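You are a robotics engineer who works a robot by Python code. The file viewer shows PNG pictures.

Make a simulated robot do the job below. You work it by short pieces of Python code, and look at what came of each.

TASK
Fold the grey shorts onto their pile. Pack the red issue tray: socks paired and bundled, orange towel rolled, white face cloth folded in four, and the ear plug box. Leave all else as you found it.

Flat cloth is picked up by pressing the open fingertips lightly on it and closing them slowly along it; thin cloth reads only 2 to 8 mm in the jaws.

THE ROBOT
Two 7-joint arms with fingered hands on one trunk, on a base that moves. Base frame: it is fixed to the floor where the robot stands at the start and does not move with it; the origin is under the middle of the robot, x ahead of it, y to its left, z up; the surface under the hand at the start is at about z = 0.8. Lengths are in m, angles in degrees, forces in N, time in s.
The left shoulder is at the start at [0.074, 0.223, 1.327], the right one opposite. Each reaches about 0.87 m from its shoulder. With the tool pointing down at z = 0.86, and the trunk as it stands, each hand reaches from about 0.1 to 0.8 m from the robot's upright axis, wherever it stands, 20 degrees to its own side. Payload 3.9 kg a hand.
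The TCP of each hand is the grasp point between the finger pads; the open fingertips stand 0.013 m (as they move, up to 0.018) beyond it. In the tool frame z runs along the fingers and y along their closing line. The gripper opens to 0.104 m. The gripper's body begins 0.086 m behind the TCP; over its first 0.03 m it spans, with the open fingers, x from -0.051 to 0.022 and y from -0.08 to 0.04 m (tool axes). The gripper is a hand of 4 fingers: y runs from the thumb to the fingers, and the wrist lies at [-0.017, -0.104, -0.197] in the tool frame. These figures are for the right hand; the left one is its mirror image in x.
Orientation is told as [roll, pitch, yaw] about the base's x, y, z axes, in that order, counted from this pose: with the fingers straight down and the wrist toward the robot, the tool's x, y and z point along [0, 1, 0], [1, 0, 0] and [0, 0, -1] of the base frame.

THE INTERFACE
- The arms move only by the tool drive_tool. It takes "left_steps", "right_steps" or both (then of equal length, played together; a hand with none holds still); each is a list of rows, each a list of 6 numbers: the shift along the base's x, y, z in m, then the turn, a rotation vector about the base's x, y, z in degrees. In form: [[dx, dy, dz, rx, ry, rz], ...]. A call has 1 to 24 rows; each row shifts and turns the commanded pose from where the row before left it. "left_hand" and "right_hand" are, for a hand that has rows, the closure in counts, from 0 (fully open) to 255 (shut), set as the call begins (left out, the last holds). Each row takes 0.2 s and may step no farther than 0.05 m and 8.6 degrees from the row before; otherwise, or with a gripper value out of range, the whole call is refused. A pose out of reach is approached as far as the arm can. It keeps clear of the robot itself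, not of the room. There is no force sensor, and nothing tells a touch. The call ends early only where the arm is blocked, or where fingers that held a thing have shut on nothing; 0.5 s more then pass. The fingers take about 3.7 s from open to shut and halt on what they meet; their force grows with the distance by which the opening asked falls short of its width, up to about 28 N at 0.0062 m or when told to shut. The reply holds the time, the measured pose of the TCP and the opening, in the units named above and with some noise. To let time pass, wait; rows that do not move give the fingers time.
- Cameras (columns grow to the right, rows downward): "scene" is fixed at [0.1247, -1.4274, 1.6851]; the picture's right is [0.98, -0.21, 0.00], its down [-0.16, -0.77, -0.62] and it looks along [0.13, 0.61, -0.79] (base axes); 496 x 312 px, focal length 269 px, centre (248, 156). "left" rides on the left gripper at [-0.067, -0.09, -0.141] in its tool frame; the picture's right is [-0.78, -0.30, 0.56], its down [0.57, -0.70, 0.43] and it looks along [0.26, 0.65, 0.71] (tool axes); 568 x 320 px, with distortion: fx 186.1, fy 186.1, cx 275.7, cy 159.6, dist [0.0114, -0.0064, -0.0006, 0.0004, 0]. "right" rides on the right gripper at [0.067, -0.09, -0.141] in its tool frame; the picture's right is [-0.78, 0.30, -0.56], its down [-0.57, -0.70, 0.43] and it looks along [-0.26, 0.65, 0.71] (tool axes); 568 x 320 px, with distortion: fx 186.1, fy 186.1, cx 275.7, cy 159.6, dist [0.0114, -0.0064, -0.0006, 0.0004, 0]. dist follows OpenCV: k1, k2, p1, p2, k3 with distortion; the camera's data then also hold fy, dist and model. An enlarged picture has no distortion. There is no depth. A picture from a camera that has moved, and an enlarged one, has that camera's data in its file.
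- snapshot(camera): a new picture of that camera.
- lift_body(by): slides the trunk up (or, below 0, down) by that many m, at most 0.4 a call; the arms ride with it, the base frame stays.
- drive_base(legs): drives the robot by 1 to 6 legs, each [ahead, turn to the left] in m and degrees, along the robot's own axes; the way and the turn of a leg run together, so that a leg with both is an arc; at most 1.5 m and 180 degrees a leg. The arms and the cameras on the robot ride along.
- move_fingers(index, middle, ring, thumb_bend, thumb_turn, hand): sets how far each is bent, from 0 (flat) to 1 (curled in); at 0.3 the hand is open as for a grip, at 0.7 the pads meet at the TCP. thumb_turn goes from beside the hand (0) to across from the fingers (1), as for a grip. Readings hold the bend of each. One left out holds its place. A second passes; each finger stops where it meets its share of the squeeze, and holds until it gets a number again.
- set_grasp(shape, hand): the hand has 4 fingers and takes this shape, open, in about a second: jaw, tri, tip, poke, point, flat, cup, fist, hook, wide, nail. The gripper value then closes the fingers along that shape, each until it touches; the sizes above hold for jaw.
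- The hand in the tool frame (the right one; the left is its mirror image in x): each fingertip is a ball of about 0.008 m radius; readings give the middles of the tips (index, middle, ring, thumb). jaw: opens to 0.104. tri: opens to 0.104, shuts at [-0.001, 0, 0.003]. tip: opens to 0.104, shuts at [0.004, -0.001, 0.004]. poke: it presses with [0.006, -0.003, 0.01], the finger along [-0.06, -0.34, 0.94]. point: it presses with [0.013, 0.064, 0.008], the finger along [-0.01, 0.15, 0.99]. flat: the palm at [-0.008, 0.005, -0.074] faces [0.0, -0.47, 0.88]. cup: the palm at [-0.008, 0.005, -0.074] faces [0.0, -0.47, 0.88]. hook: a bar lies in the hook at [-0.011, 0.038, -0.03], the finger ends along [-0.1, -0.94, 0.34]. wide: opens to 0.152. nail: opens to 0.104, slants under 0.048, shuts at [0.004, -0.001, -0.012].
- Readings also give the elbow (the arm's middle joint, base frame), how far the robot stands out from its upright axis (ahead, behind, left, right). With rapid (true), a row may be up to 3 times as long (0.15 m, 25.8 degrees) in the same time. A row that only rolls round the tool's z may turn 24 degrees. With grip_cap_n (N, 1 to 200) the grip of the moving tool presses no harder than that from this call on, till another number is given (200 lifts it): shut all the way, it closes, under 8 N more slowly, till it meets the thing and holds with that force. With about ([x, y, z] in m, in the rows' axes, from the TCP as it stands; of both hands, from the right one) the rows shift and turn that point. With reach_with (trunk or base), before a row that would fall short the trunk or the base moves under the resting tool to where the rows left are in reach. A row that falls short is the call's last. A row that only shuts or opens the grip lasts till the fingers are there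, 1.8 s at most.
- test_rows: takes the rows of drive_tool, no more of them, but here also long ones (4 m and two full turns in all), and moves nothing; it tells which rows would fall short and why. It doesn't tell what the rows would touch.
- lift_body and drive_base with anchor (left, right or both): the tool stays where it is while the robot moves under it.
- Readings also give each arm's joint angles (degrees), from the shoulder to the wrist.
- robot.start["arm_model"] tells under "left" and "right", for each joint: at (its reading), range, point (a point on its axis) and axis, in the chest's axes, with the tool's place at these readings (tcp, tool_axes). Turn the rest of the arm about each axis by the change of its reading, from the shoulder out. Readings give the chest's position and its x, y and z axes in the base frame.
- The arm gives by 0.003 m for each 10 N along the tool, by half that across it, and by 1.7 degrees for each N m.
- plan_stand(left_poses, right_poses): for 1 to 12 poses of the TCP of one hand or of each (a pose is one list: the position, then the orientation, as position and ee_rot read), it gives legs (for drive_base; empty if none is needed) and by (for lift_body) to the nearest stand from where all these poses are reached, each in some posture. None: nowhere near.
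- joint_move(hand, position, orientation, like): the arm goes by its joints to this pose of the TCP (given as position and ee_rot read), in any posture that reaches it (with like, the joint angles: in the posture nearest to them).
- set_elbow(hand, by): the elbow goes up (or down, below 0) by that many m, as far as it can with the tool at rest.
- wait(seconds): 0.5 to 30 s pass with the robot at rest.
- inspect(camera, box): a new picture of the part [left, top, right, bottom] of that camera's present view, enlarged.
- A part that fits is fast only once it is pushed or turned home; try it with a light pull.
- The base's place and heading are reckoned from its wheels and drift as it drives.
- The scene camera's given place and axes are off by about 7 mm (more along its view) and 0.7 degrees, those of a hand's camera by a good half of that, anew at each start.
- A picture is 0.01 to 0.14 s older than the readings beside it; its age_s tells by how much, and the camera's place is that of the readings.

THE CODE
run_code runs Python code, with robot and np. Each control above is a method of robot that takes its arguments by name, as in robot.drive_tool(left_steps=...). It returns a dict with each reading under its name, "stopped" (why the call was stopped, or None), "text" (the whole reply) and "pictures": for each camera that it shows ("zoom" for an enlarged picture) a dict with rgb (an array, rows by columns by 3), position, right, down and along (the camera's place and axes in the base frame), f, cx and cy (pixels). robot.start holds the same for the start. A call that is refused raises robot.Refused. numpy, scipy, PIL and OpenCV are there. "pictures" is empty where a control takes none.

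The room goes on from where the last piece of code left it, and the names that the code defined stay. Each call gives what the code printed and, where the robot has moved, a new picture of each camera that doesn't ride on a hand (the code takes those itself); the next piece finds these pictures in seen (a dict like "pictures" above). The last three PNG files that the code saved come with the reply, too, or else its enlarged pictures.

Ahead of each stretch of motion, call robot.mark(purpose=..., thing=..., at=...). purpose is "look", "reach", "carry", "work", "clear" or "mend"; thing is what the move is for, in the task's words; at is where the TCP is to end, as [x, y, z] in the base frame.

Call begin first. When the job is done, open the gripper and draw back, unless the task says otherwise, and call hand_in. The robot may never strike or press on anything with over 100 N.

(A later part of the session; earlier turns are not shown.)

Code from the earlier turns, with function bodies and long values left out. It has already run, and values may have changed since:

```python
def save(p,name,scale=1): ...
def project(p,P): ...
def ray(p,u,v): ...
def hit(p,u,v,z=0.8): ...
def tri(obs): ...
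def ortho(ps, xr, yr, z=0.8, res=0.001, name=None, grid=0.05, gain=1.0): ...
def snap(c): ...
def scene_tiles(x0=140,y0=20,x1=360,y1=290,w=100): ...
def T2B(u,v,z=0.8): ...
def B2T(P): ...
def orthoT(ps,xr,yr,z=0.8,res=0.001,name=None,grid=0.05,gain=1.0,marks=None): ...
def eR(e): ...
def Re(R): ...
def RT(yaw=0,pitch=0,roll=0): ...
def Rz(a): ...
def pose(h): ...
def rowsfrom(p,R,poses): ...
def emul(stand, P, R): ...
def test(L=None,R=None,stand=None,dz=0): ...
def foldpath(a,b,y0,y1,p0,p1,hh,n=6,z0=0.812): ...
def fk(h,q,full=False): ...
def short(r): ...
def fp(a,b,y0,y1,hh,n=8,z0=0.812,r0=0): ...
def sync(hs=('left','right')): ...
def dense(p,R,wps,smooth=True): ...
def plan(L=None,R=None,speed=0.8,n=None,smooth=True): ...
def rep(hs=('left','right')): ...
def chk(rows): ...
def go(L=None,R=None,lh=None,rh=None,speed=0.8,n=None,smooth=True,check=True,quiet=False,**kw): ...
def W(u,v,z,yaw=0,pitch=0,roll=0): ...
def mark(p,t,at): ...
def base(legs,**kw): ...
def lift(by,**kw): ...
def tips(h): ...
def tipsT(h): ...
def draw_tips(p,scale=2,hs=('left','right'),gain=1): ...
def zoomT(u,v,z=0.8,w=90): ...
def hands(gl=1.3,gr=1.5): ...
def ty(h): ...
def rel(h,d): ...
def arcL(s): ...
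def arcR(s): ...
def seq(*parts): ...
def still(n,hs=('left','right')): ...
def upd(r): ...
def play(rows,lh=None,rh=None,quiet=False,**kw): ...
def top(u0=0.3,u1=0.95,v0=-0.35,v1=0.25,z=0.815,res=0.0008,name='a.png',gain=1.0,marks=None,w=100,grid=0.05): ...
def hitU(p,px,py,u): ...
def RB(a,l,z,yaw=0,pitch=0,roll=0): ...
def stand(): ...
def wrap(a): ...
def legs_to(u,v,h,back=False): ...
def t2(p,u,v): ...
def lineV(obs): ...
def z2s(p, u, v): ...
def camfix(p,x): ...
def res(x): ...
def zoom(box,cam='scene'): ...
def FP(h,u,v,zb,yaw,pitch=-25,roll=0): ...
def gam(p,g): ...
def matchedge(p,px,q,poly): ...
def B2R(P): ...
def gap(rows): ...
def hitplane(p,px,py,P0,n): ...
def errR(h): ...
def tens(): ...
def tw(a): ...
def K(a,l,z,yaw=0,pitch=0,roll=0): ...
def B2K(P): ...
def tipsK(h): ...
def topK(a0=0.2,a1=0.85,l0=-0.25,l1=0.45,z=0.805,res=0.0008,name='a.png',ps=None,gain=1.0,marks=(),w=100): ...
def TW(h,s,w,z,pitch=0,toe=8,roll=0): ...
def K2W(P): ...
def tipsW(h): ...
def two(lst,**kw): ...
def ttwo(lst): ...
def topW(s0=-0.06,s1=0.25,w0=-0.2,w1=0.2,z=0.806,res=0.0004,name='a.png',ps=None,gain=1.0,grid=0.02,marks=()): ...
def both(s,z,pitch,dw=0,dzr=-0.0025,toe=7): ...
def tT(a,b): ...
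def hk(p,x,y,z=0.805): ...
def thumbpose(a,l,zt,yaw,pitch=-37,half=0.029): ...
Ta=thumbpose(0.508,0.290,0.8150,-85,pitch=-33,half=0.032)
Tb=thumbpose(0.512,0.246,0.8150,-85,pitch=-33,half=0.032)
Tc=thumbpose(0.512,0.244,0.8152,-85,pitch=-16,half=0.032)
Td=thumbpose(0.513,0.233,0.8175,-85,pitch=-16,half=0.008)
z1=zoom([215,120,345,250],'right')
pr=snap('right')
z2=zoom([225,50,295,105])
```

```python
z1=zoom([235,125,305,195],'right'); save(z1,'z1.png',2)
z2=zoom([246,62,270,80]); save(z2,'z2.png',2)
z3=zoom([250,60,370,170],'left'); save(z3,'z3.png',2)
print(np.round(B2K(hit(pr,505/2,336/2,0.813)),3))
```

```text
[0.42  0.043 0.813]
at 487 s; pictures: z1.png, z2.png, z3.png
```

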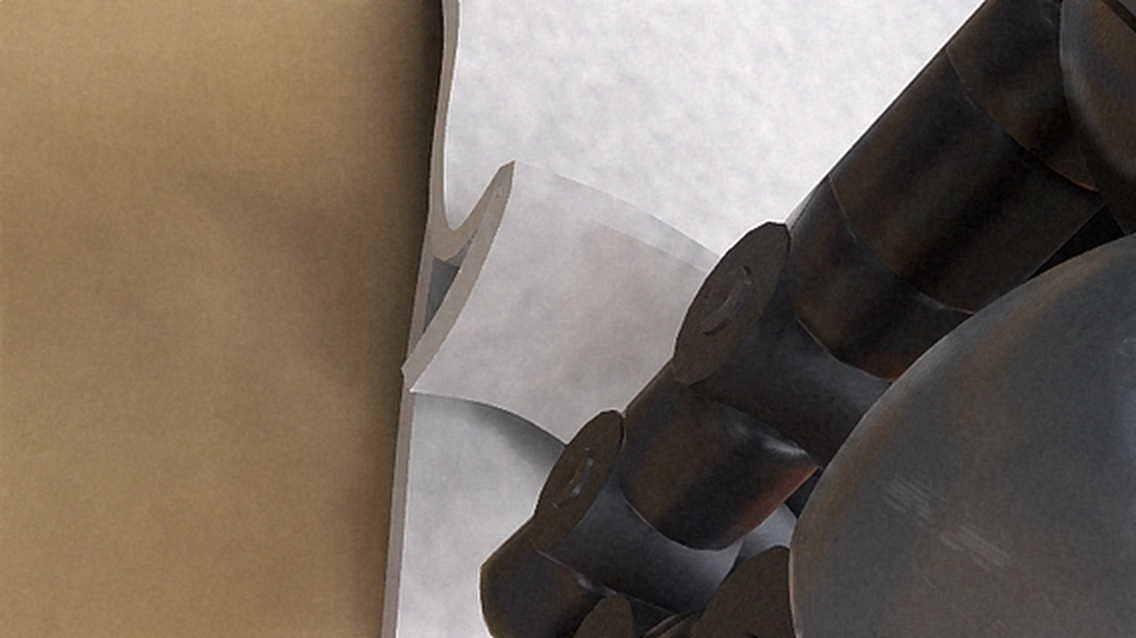

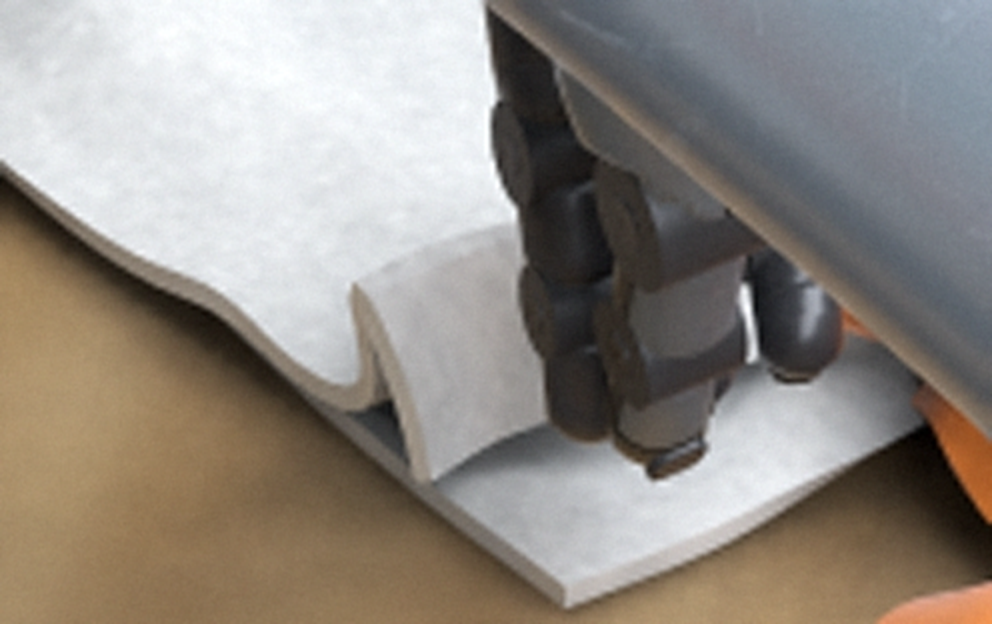

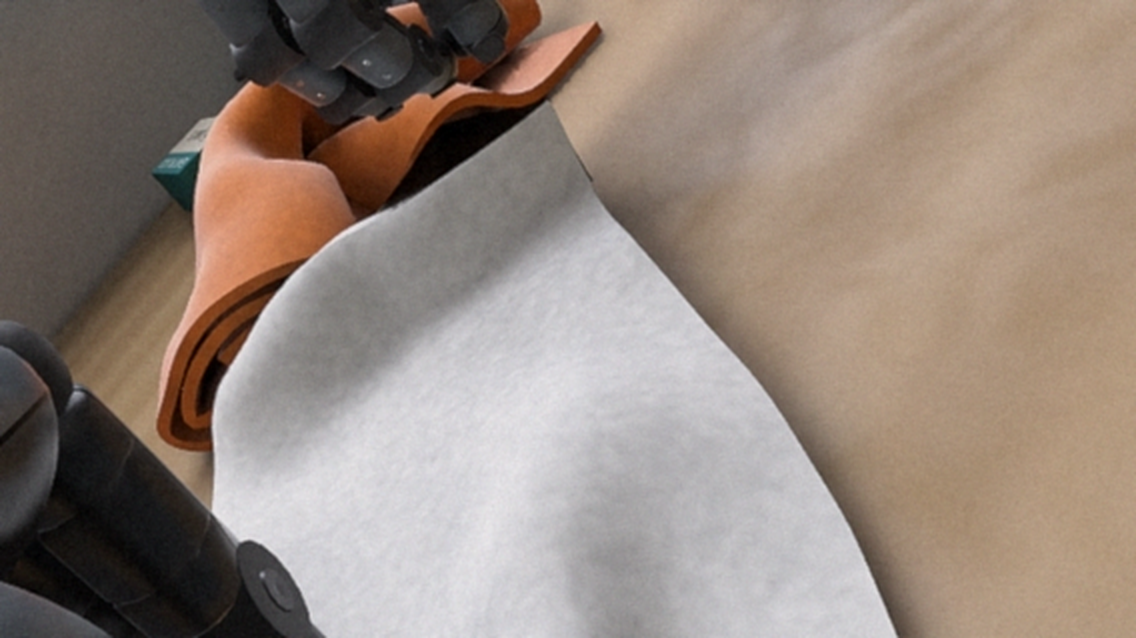

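```python
mark('mend','white face cloth',K(0.436,0.010,0.819))
go(R=[K(0.437,0.035,0.842,72,3),K(0.437,0.074,0.832,72,3),K(0.437,0.076,0.8200,72,3)],speed=0.35,quiet=True)
print(np.round(tipsK('right'),4))
z1=zoom([215,120,345,250],'right'); save(z1,'z1.png',2)
go(R=[K(0.436,0.048,0.8185,72,3),K(0.435,0.018,0.8175,72,3)],speed=0.25)
print(np.round(tipsK('right'),4))
z3=zoom([215,120,345,250],'right'); save(z3,'z3.png',2)
z2=zoom([235,55,280,90]); save(z2,'z2.png',2)
```

```text
[[0.4293 0.0793 0.8199]
 [0.4459 0.0756 0.8209]
 [0.4626 0.0667 0.823 ]
 [0.4351 0.0694 0.8213]]
r T [ 0.4966 -0.0593  0.8193] rpyT [  0.2   2.7 118.9] err [-1.  -2.8  1.8] w 0.0 bend [0.7, 0.71, 0.72, 0.7, 1.0] q [34, 38, -75, 101, 43, -40, 0]
  t 490.3 chest z 1.3257 base [0.0423, -0.4382, 23.4] stopped None
[[0.4267 0.0226 0.8145]
 [0.4439 0.0181 0.8148]
 [0.4596 0.008  0.8187]
 [0.4326 0.0126 0.8172]]
at 491 s; pictures: scene, z1.png, z3.png, z2.png
```

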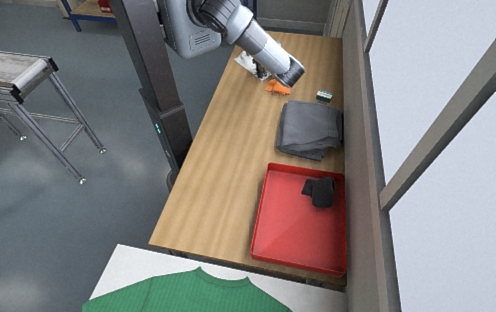

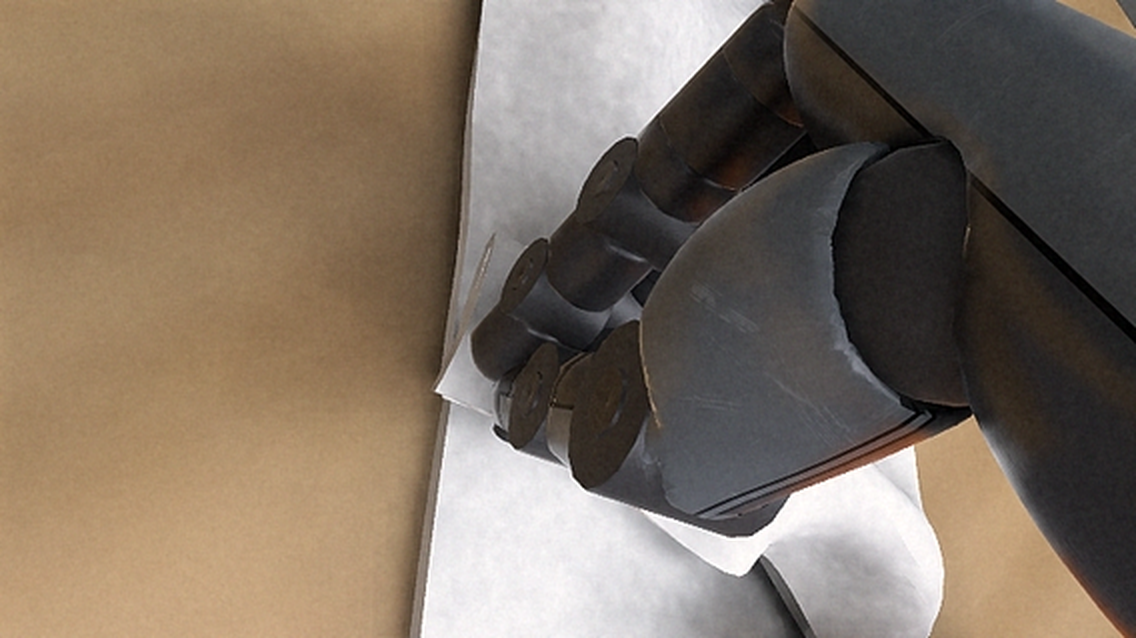

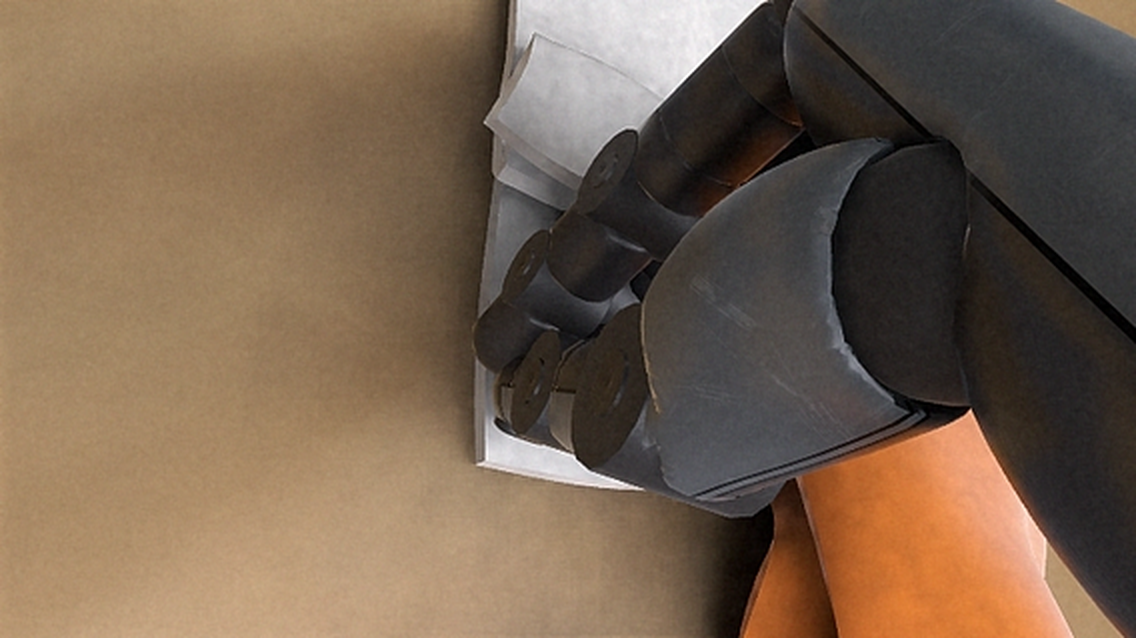

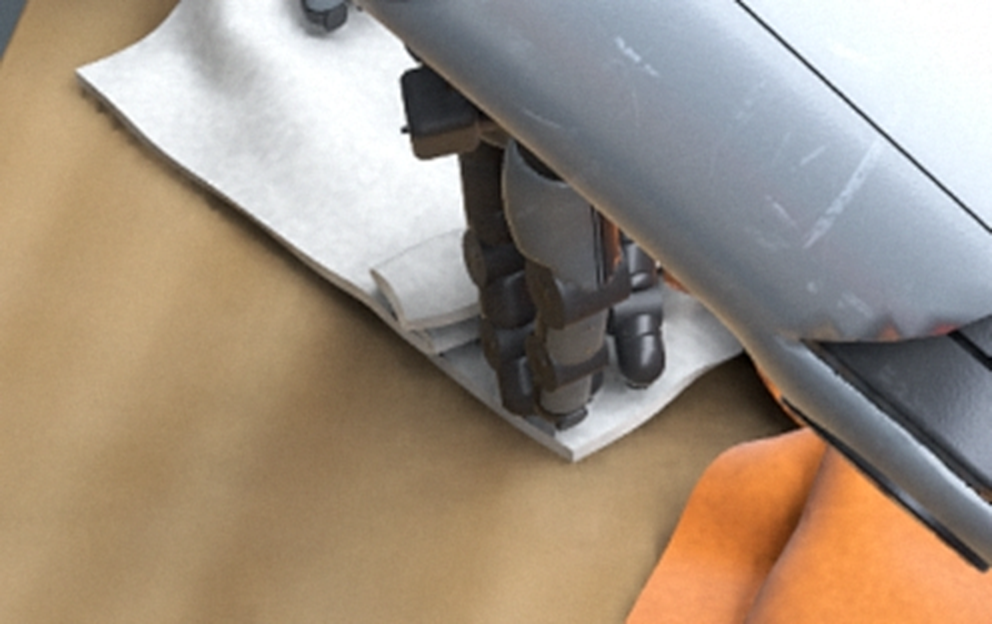

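```python
Ra=thumbpose(0.432,0.005,0.835,80,pitch=-28,half=0.029)
print(short(test(R=[Ra,thumbpose(0.436,0.07,0.823,80,pitch=-30,half=0.029)])))
mark('mend','white face cloth',Ra)
go(R=[K(0.434,0.016,0.835,74,-3),Ra],rh=150,n=8)
z3=zoom([215,120,345,250],'right'); save(z3,'z3.png',2)
z2=zoom([244,60,274,82]); save(z2,'z2.png',2)
pr=snap('right'); save(pr,'r.png',2)
```

```text
r T [ 0.4896 -0.0486  0.8519] rpyT [ 1.000e-01 -2.820e+01  1.266e+02] err [-0.7 -0.8  1.5] w 0.042 bend [0.54, 0.54, 0.54, 0.55, 1.0] q [26, 44, -62, 101, 103, -23, -67]
  t 492.9 chest z 1.3256 base [0.0423, -0.4382, 23.4] stopped None
at 493 s; pictures: scene, z3.png, z2.png, r.png
```

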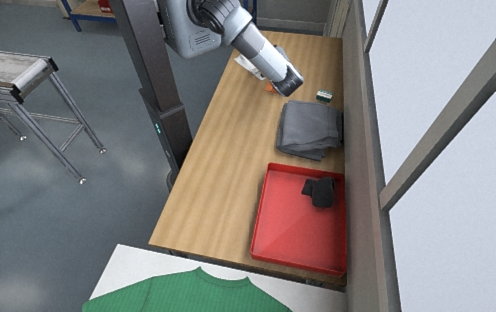

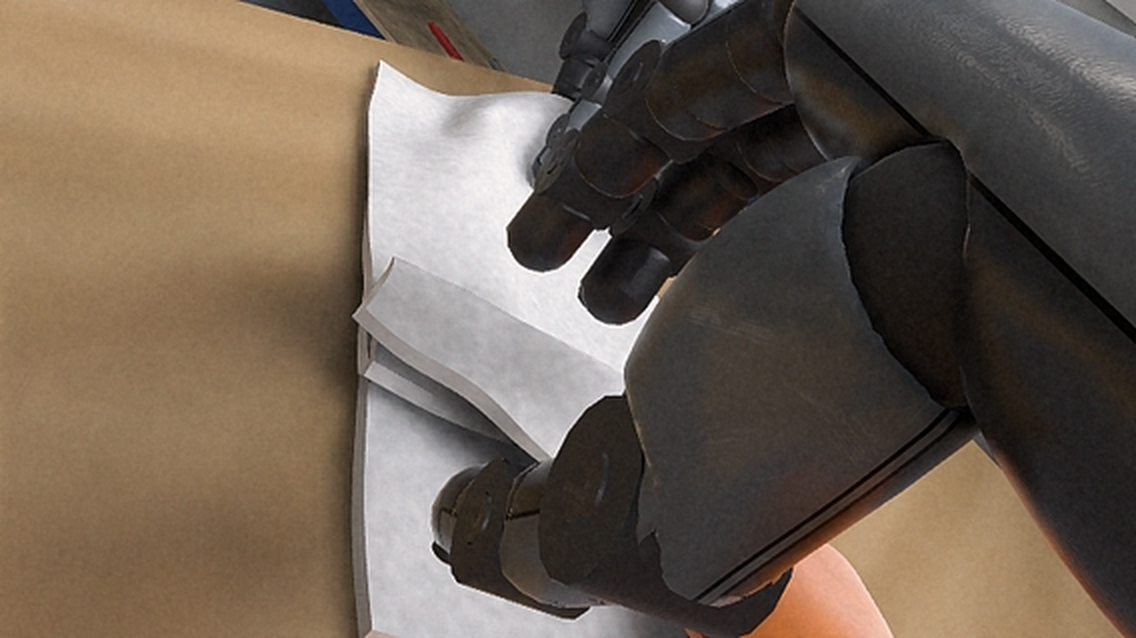

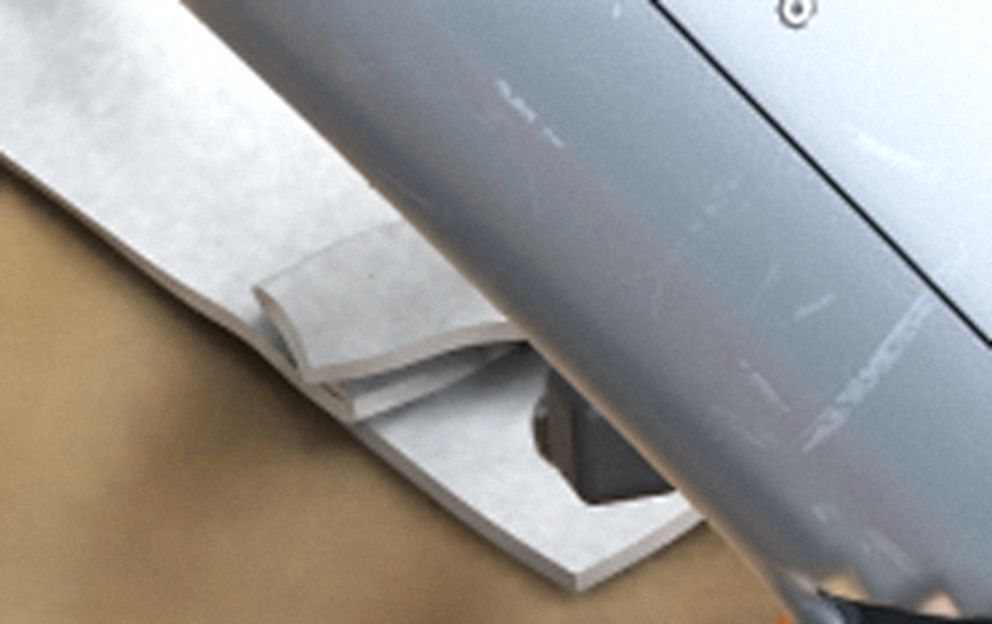

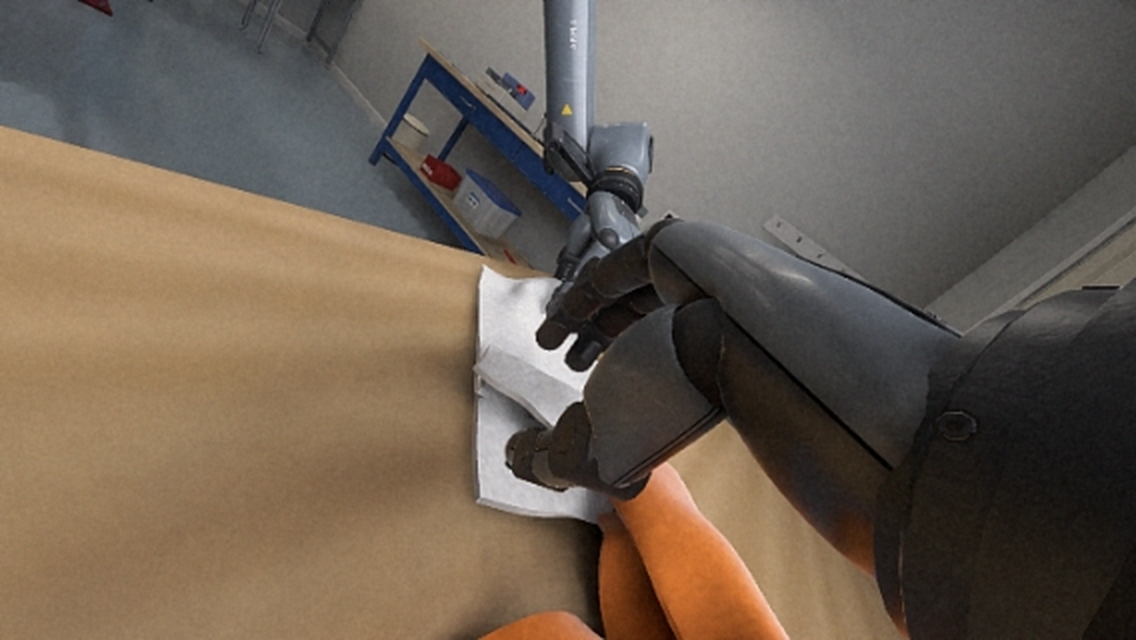

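```python
for nm,a,b in [('C',(355,318),(308,378)),('base',(366,370),(352,410)),('crest',(393,260),(256,290)),('D',(368,634),(578,580))]:
    r=tri([t2(z3,*a),t2(z2,*b)]); print(nm,np.round(B2K(r[0]),4),np.round(r[1],4))
print(np.round(tipsK('right'),4))
for z in (0.82,0.826,0.832):
    print(z,np.round(B2K(hit(z3,355/2,318/2,z)),4),np.round(B2K(hit(z3,470/2,390/2,z)),4))
```

```text
C [0.4019 0.041  0.837 ] [0.0005 0.0005]
base [0.4085 0.0359 0.8306] [0.0002 0.0002]
crest [0.4122 0.0715 0.8349] [0.0006 0.0006]
D [ 0.4239 -0.0088  0.8136] [0.0035 0.0035]
[[0.4313 0.0581 0.8619]
 [0.4507 0.0551 0.8625]
 [0.4713 0.0489 0.8655]
 [0.431  0.0046 0.8346]]
0.82 [0.4116 0.0651 0.82  ] [0.4439 0.0601 0.82  ]
0.826 [0.4081 0.0563 0.826 ] [0.4387 0.0515 0.826 ]
0.832 [0.4045 0.0475 0.832 ] [0.4334 0.043  0.832 ]
at 493 s; pictures: none, as the robot has not moved
```

```python
Rb=thumbpose(0.436,0.032,0.8210,80,pitch=-30,half=0.029); Rc=thumbpose(0.440,0.064,0.8215,80,pitch=-30,half=0.029)
go(R=[Rb],speed=0.4,quiet=True)
z1=zoom([215,150,335,260],'right'); save(z1,'z1.png',2)
go(R=[Rc],speed=0.2)
print(np.round(tipsK('right'),4))
z3=zoom([215,150,335,260],'right'); save(z3,'z3.png',2)
z2=zoom([244,60,274,82]); save(z2,'z2.png',2)
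```

```text
r T [ 0.4519 -0.0047  0.8393] rpyT [  0.2 -30.1 126.6] err [-1.2 -2.7  1.6] w 0.042 bend [0.54, 0.54, 0.54, 0.55, 1.0] q [28, 34, -64, 93, 102, -21, -67]
  t 495.1 chest z 1.3256 base [0.0423, -0.4382, 23.4] stopped None
[[0.4374 0.1152 0.8502]
 [0.4567 0.1122 0.8508]
 [0.4774 0.1059 0.8537]
 [0.4373 0.0627 0.8212]]
at 495 s; pictures: scene, z1.png, z3.png, z2.png
```

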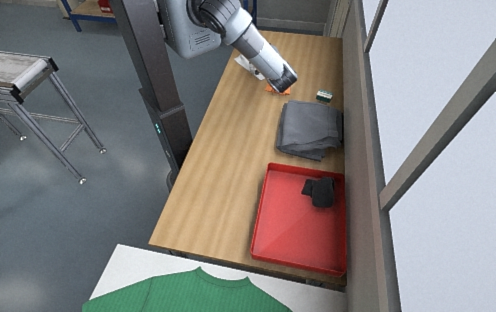

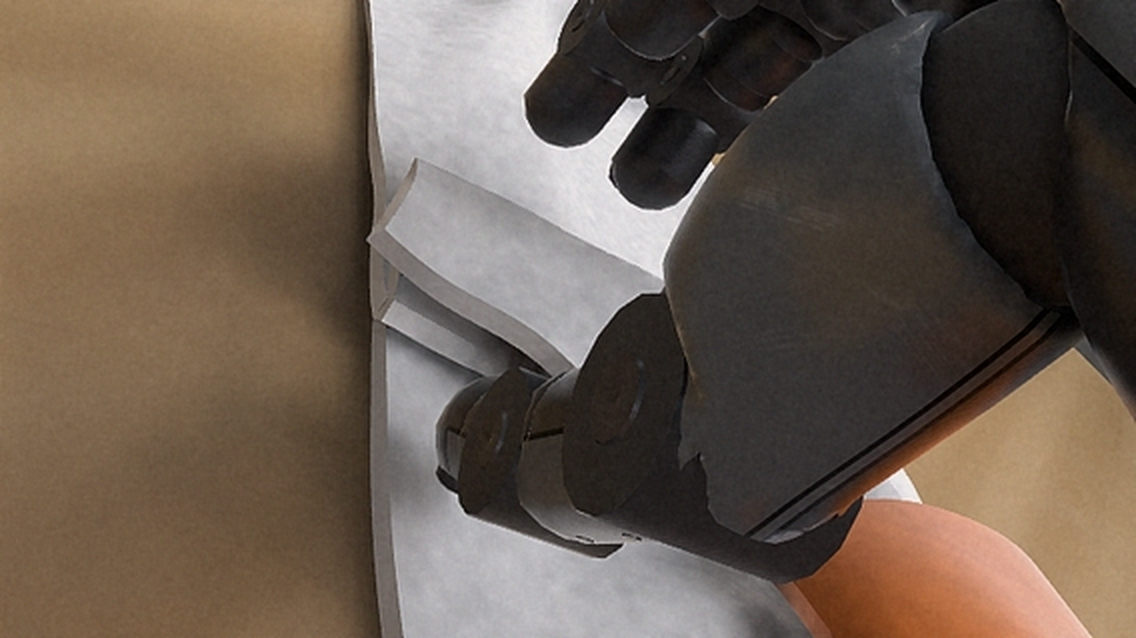

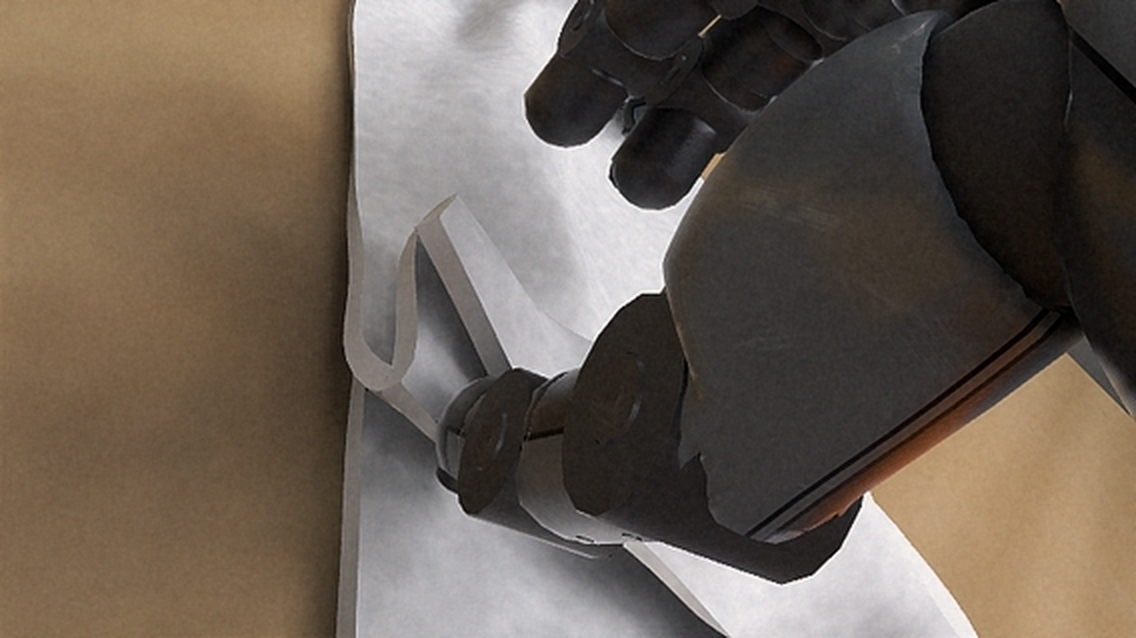

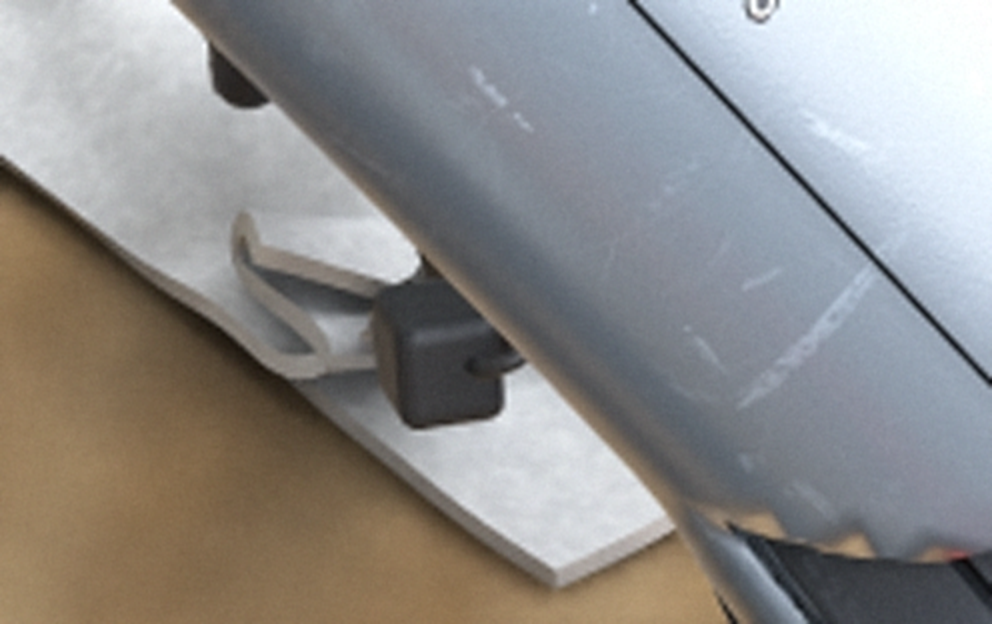

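```python
Rd=thumbpose(0.440,0.064,0.8180,80,pitch=-34,half=0.029); Re=thumbpose(0.441,0.068,0.8205,80,pitch=-34,half=0.008)
go(R=[Rd],speed=0.3,quiet=True)
z1=zoom([215,150,335,260],'right'); save(z1,'z1.png',2)
go(R=[Re],rh=255,n=8,grip_cap_n=7)
print(np.round(tipsK('right'),4))
z3=zoom([215,150,335,260],'right'); save(z3,'z3.png',2)
z2=zoom([244,60,274,82]); save(z2,'z2.png',2)
```

```text
Traceback (most recent call last):
  File "code157", line 4, in <module>
    go(R=[Re],rh=255,n=8,grip_cap_n=7)
    ~~^^^^^^^^^^^^^^^^^^^^^^^^^^^^^^^^
  File "code10", line 70, in go
    return play(rows,lh,rh,quiet,**kw)
  File "code21", line 25, in play
    if not quiet: rep(list(rows))
                  ~~~^^^^^^^^^^^^
  File "code10", line 32, in rep
    p,R=pose(h); e=Re(R); e[2]-=np.degrees(TH)
                   ~~^^^
TypeError: 'tuple' object is not callable
at 498 s; pictures: scene, z1.png
```

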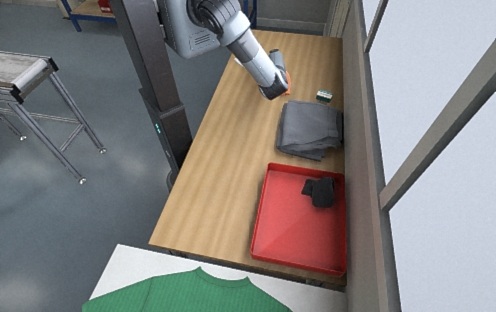

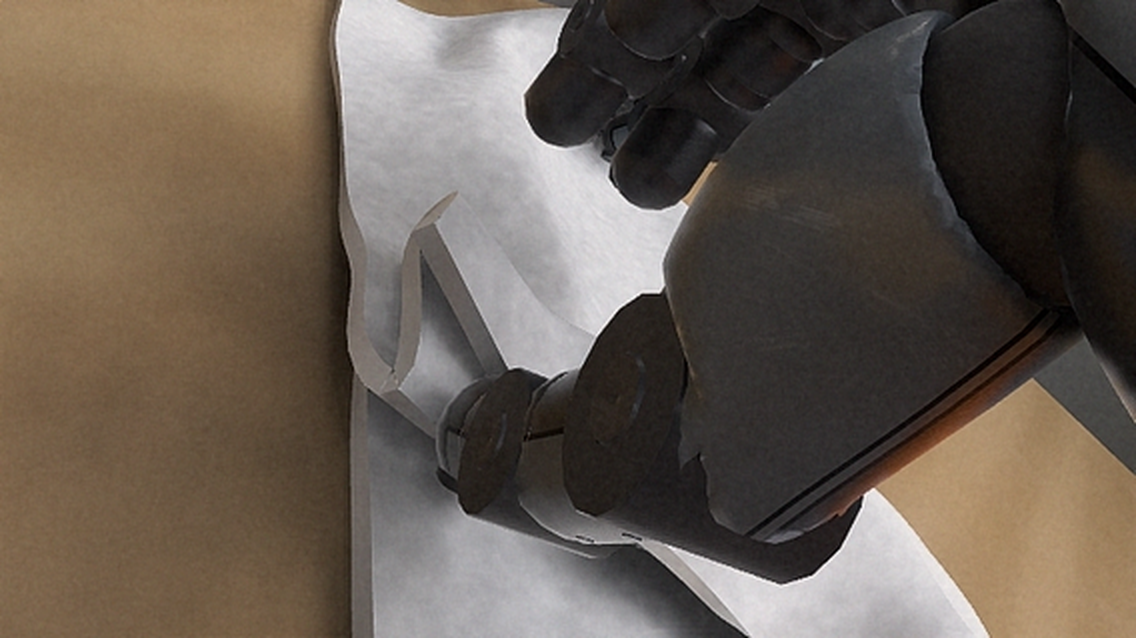

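```python
import types
from scipy.spatial.transform import Rotation as _Rot
_M0=np.array([[0,1,0],[1,0,0],[0,0,-1.]]).T
def Re(R): return _Rot.from_matrix(R@_M0.T).as_euler('xyz',degrees=True)
used={}
for k,v in list(globals().items()):
    if isinstance(v,types.FunctionType):
        def names(c):
            s=set(c.co_names)
            for x in c.co_consts:
                if isinstance(x,types.CodeType): s|=names(x)
            return s
        for n in names(v.__code__):
            if n in globals() and not isinstance(globals()[n],(types.FunctionType,types.ModuleType)):
                used.setdefault(n,[]).append(k)
print({k:(type(globals()[k]).__name__,v[:4]) for k,v in used.items()})
rep()
print(np.round(tipsK('right'),4))
z3=zoom([215,150,335,260],'right'); save(z3,'z3.png',2)
pl=snap('left'); z2=zoom([250,60,370,170],'left'); save(z2,'z2.png',2)
```

```text
{'XS': ('ndarray', ['zoom']), 'robot': ('Robot', ['zoom', 'snap', 'test', 'play']), 'V': ('ndarray', ['T2B', 'B2T', 'orthoT']), 'Zv': ('ndarray', ['T2B', 'orthoT', 'test']), 'U': ('ndarray', ['T2B', 'B2T', 'orthoT', 'hitU']), 'R00': ('ndarray', ['eR']), 'Rot': ('type', ['eR', 'Rz', 'rowsfrom', 'fk']), '_M0': ('ndarray', ['Re']), '_Rot': ('type', ['Re']), 'TH': ('float64', ['RT', 'emul', 'rep', 'stand']), 'ST': ('dict', ['upd', 'pose', 'emul', 'rep']), 'AM': ('dict', ['fk']), 'CMD': ('dict', ['sync', 'plan', 'rep', 'play']), 'Slerp': ('type', ['plan']), 'PchipInterpolator': ('type', ['plan']), 'VC': ('float', ['arcL', 'arcR']), 'sc': ('dict', ['z2s', 'res', 'topK']), 'SC0': ('dict', ['camfix']), 'obs': ('list', ['res']), 'e0': ('tuple', ['tens']), 'p': ('dict', ['tw']), 'R': ('ndarray', ['tw']), 'dline': ('ndarray', ['tw']), 'KB': ('list', ['K', 'B2K', 'topK']), 'TM': ('ndarray', ['TW', 'K2W', 'topW']), 'TY':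 ('float', ['TW', 'K2W', 'topW']), 'WR': ('float', ['both']), 'WL': ('float', ['both']), 'pr': ('dict', ['tT']), 'pl': ('dict', ['tT'])}
l T [0.3967 0.1397 0.8232] rpyT [  0.6 -16.1 -38.4] err [-3.5 -3.6  1.6] w 0.0 bend [0.67, 0.7, 0.72, 0.7, 1.0] q [40, 56, -86, 60, -16, 52, 52]
r T [ 0.4605 -0.0158  0.8277] rpyT [ 1.000e-01 -3.420e+01  1.267e+02] err [-1.5 -2.4  1.1] w 0.0 bend [0.7, 0.71, 0.71, 0.7, 1.0] q [21, 31, -54, 88, 110, -29, -83]
  t 498.1 chest z 1.3256 base [0.0423, -0.4382, 23.4] stopped None
[[0.4335 0.0812 0.8281]
 [0.4507 0.0754 0.824 ]
 [0.4695 0.0716 0.8309]
 [0.4391 0.0692 0.8205]]
at 498 s; pictures: z3.png, z2.png
```

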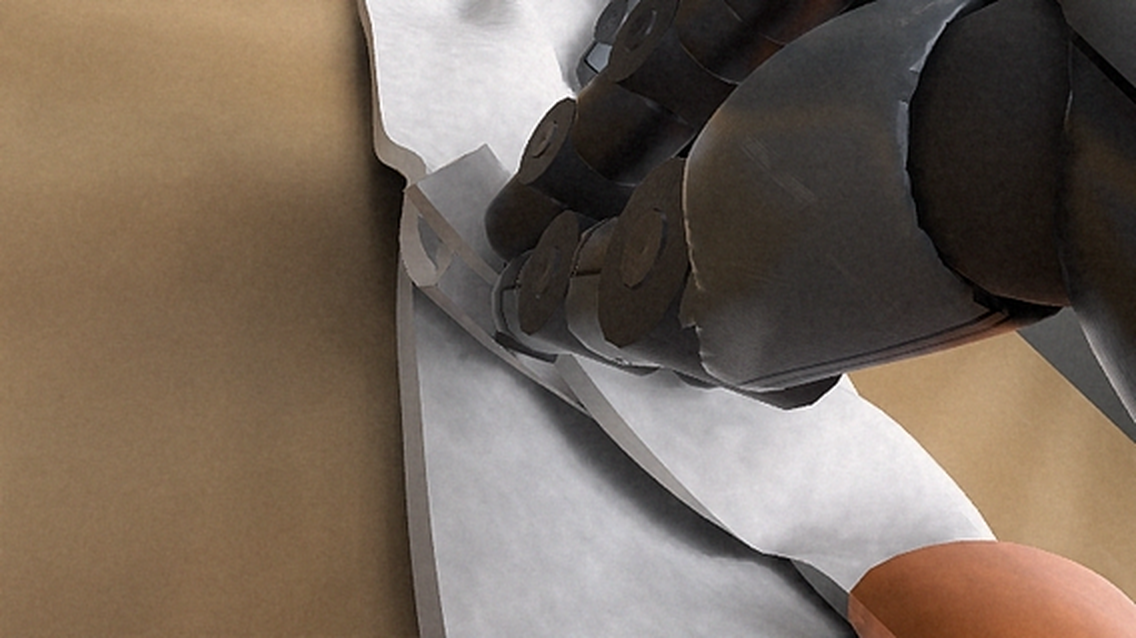

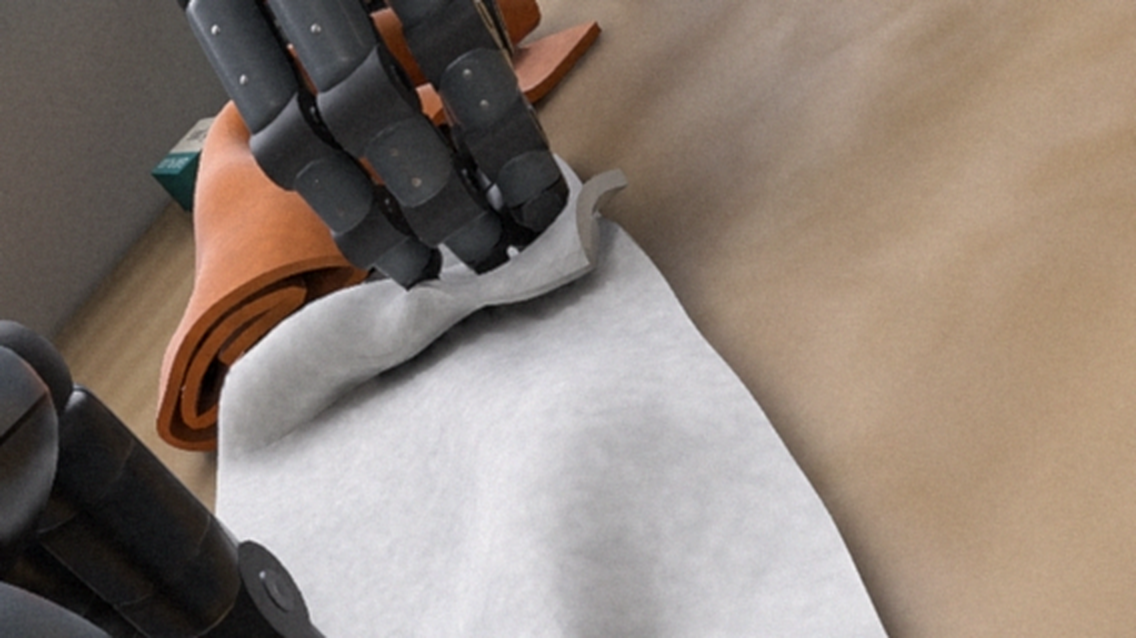

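```python
go(R=[K(0.441,0.060,0.838,80,-32),K(0.439,0.036,0.837,80,-30),K(0.438,0.022,0.831,80,-28)],speed=0.3)
z3=zoom([215,120,345,260],'right'); save(z3,'z3.png',2)
z2=zoom([250,60,370,170],'left'); save(z2,'z2.png',2)
```

```text
r T [ 0.4958 -0.0543  0.8323] rpyT [ 1.000e-01 -2.830e+01  1.265e+02] err [-0.9 -2.7  1.3] w 0.0 bend [0.7, 0.71, 0.71, 0.7, 1.0] q [23, 41, -59, 96, 107, -26, -74]
  t 499.6 chest z 1.326 base [0.0423, -0.4382, 23.4] stopped None
at 500 s; pictures: scene, z3.png, z2.png
```

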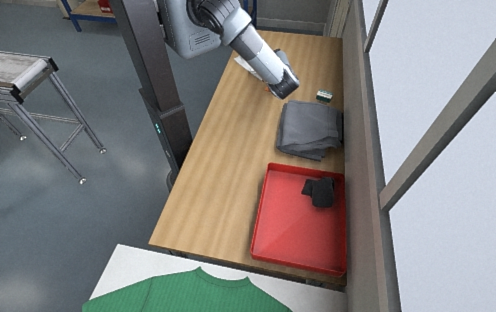

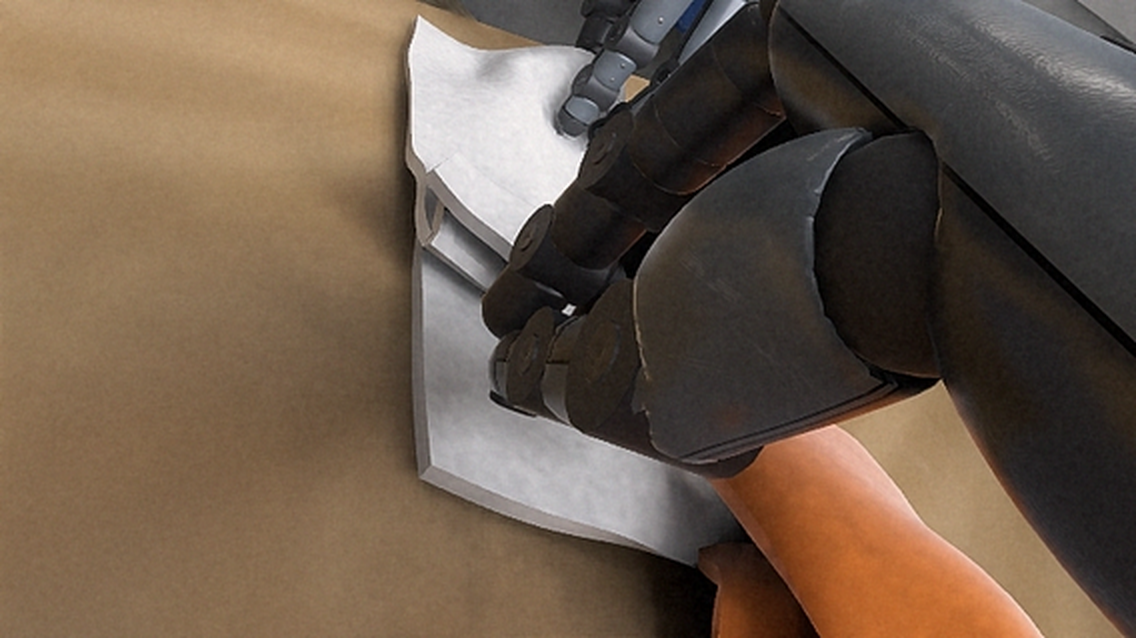

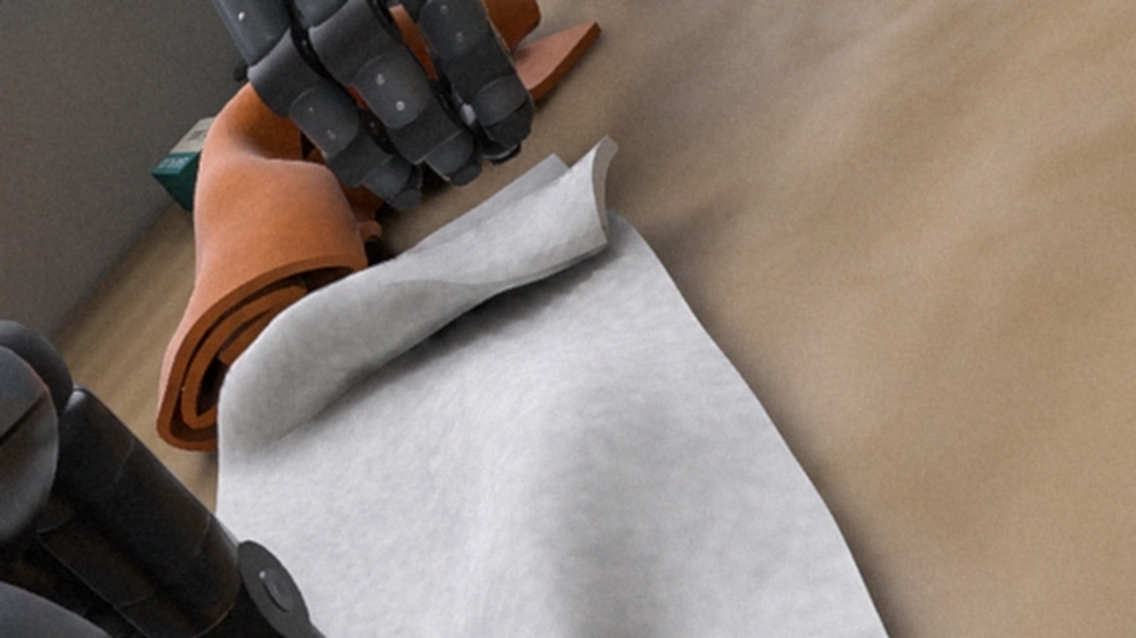

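```python
for nm,a,b in [('C',(429,176),(611,140)),('crest',(455,153),(606,245))]:
    r=tri([t2(z3,*a),t2(z2,*b)]); print(nm,np.round(B2K(r[0]),4),np.round(r[1],4))
for z in (0.815,0.82,0.826,0.832):
    print(z,'base',np.round(B2K(hit(z3,427/2,243/2,z)),4),'edge',np.round(B2K(hit(z3,505/2,250/2,z)),4),'C',np.round(B2K(hit(z3,429/2,176/2,z)),4))
print('D',np.round(B2K(hit(z3,421/2,475/2,0.808)),4))
z4=zoom([244,55,280,82]); save(z4,'z4.png',2)
z5=zoom([235,140,295,200],'right'); save(z5,'z5.png',2)
```

```text
C [0.4147 0.078  0.8276] [0.0035 0.0035]
crest [0.4288 0.113  0.8225] [0.0035 0.0035]
0.815 base [0.4188 0.0679 0.815 ] edge [0.4463 0.0864 0.815 ] C [0.4204 0.1031 0.815 ]
0.82 base [0.415  0.0589 0.82  ] edge [0.4411 0.0765 0.82  ] C [0.4165 0.0923 0.82  ]
0.826 base [0.4105 0.0481 0.826 ] edge [0.4349 0.0645 0.826 ] C [0.4119 0.0794 0.826 ]
0.832 base [0.406  0.0372 0.832 ] edge [0.4288 0.0526 0.832 ] C [0.4073 0.0664 0.832 ]
D [4.207e-01 7.000e-04 8.080e-01]
at 503 s; pictures: z4.png, z5.png
```

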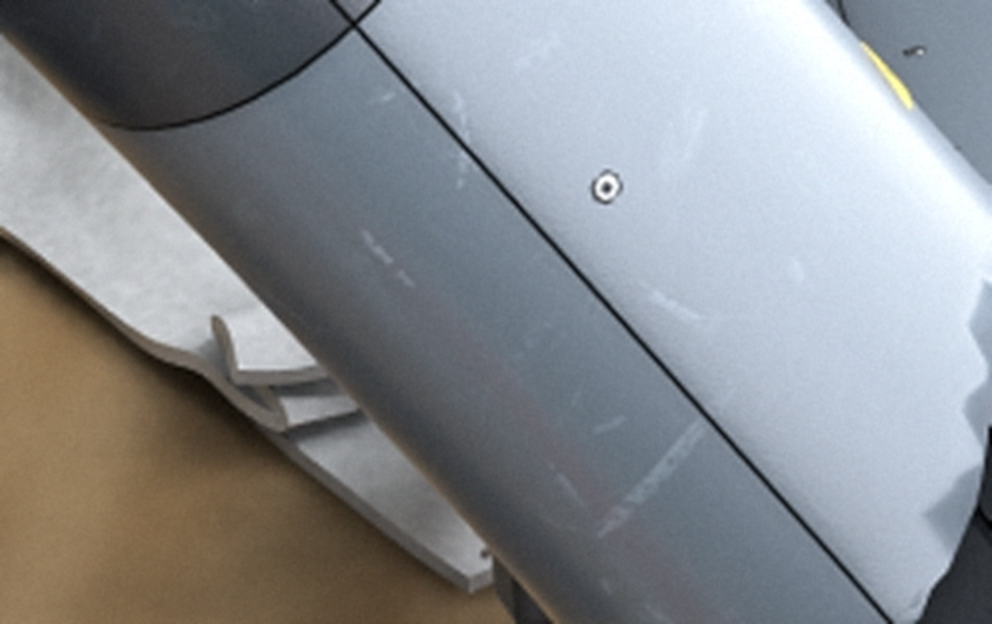

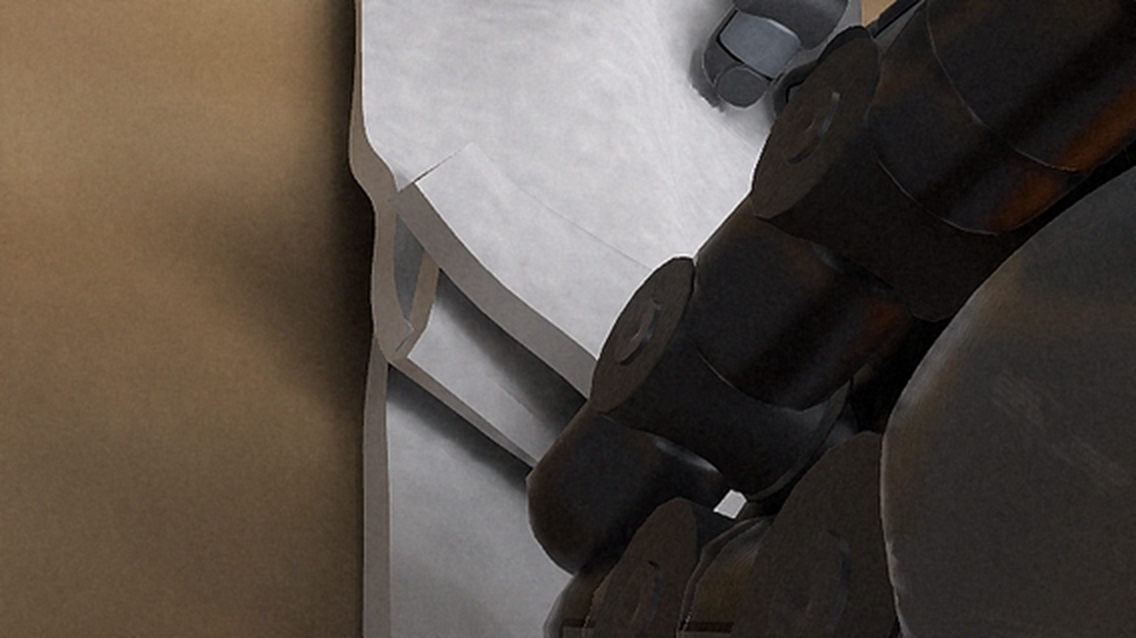

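```python
Ls=[K(0.515,0.205,0.90,-82,-16),K(0.515,0.13,0.975,-78,-16),K(0.515,0.06,1.012,-72,-16)]
Rs=[K(0.42,-0.01,0.875,70,-24),K(0.39,-0.10,0.905,52,-20),K(0.38,-0.15,0.915,38,-18)]
print(short(test(L=Ls,R=Rs)))
mark('mend','white face cloth',Ls[-1])
go(L=Ls,R=Rs,rh=140,speed=0.6)
pr=snap('right'); save(pr,'r.png',2)
pl=snap('left'); save(pl,'l.png',2)
z2=zoom([225,25,305,105]); save(z2,'z2.png',2)
```

```text
l T [0.5181 0.0272 1.0129] rpyT [  0.3 -16.  -25.5] err [-3.8 -3.3  0.9] w 0.0 bend [0.67, 0.7, 0.72, 0.7, 1.0] q [63, 70, -93, 103, -30, 19, 97]
r T [ 0.5807 -0.214   0.916 ] rpyT [  0.2 -18.1  84.9] err [-1.5 -2.2  1. ] w 0.0447 bend [0.52, 0.52, 0.52, 0.53, 1.0] q [-29, 48, -28, 134, 20, -27, 3]
  t 507.7 chest z 1.3257 base [0.0423, -0.4382, 23.4] stopped None
at 509 s; pictures: scene, r.png, l.png, z2.png
```

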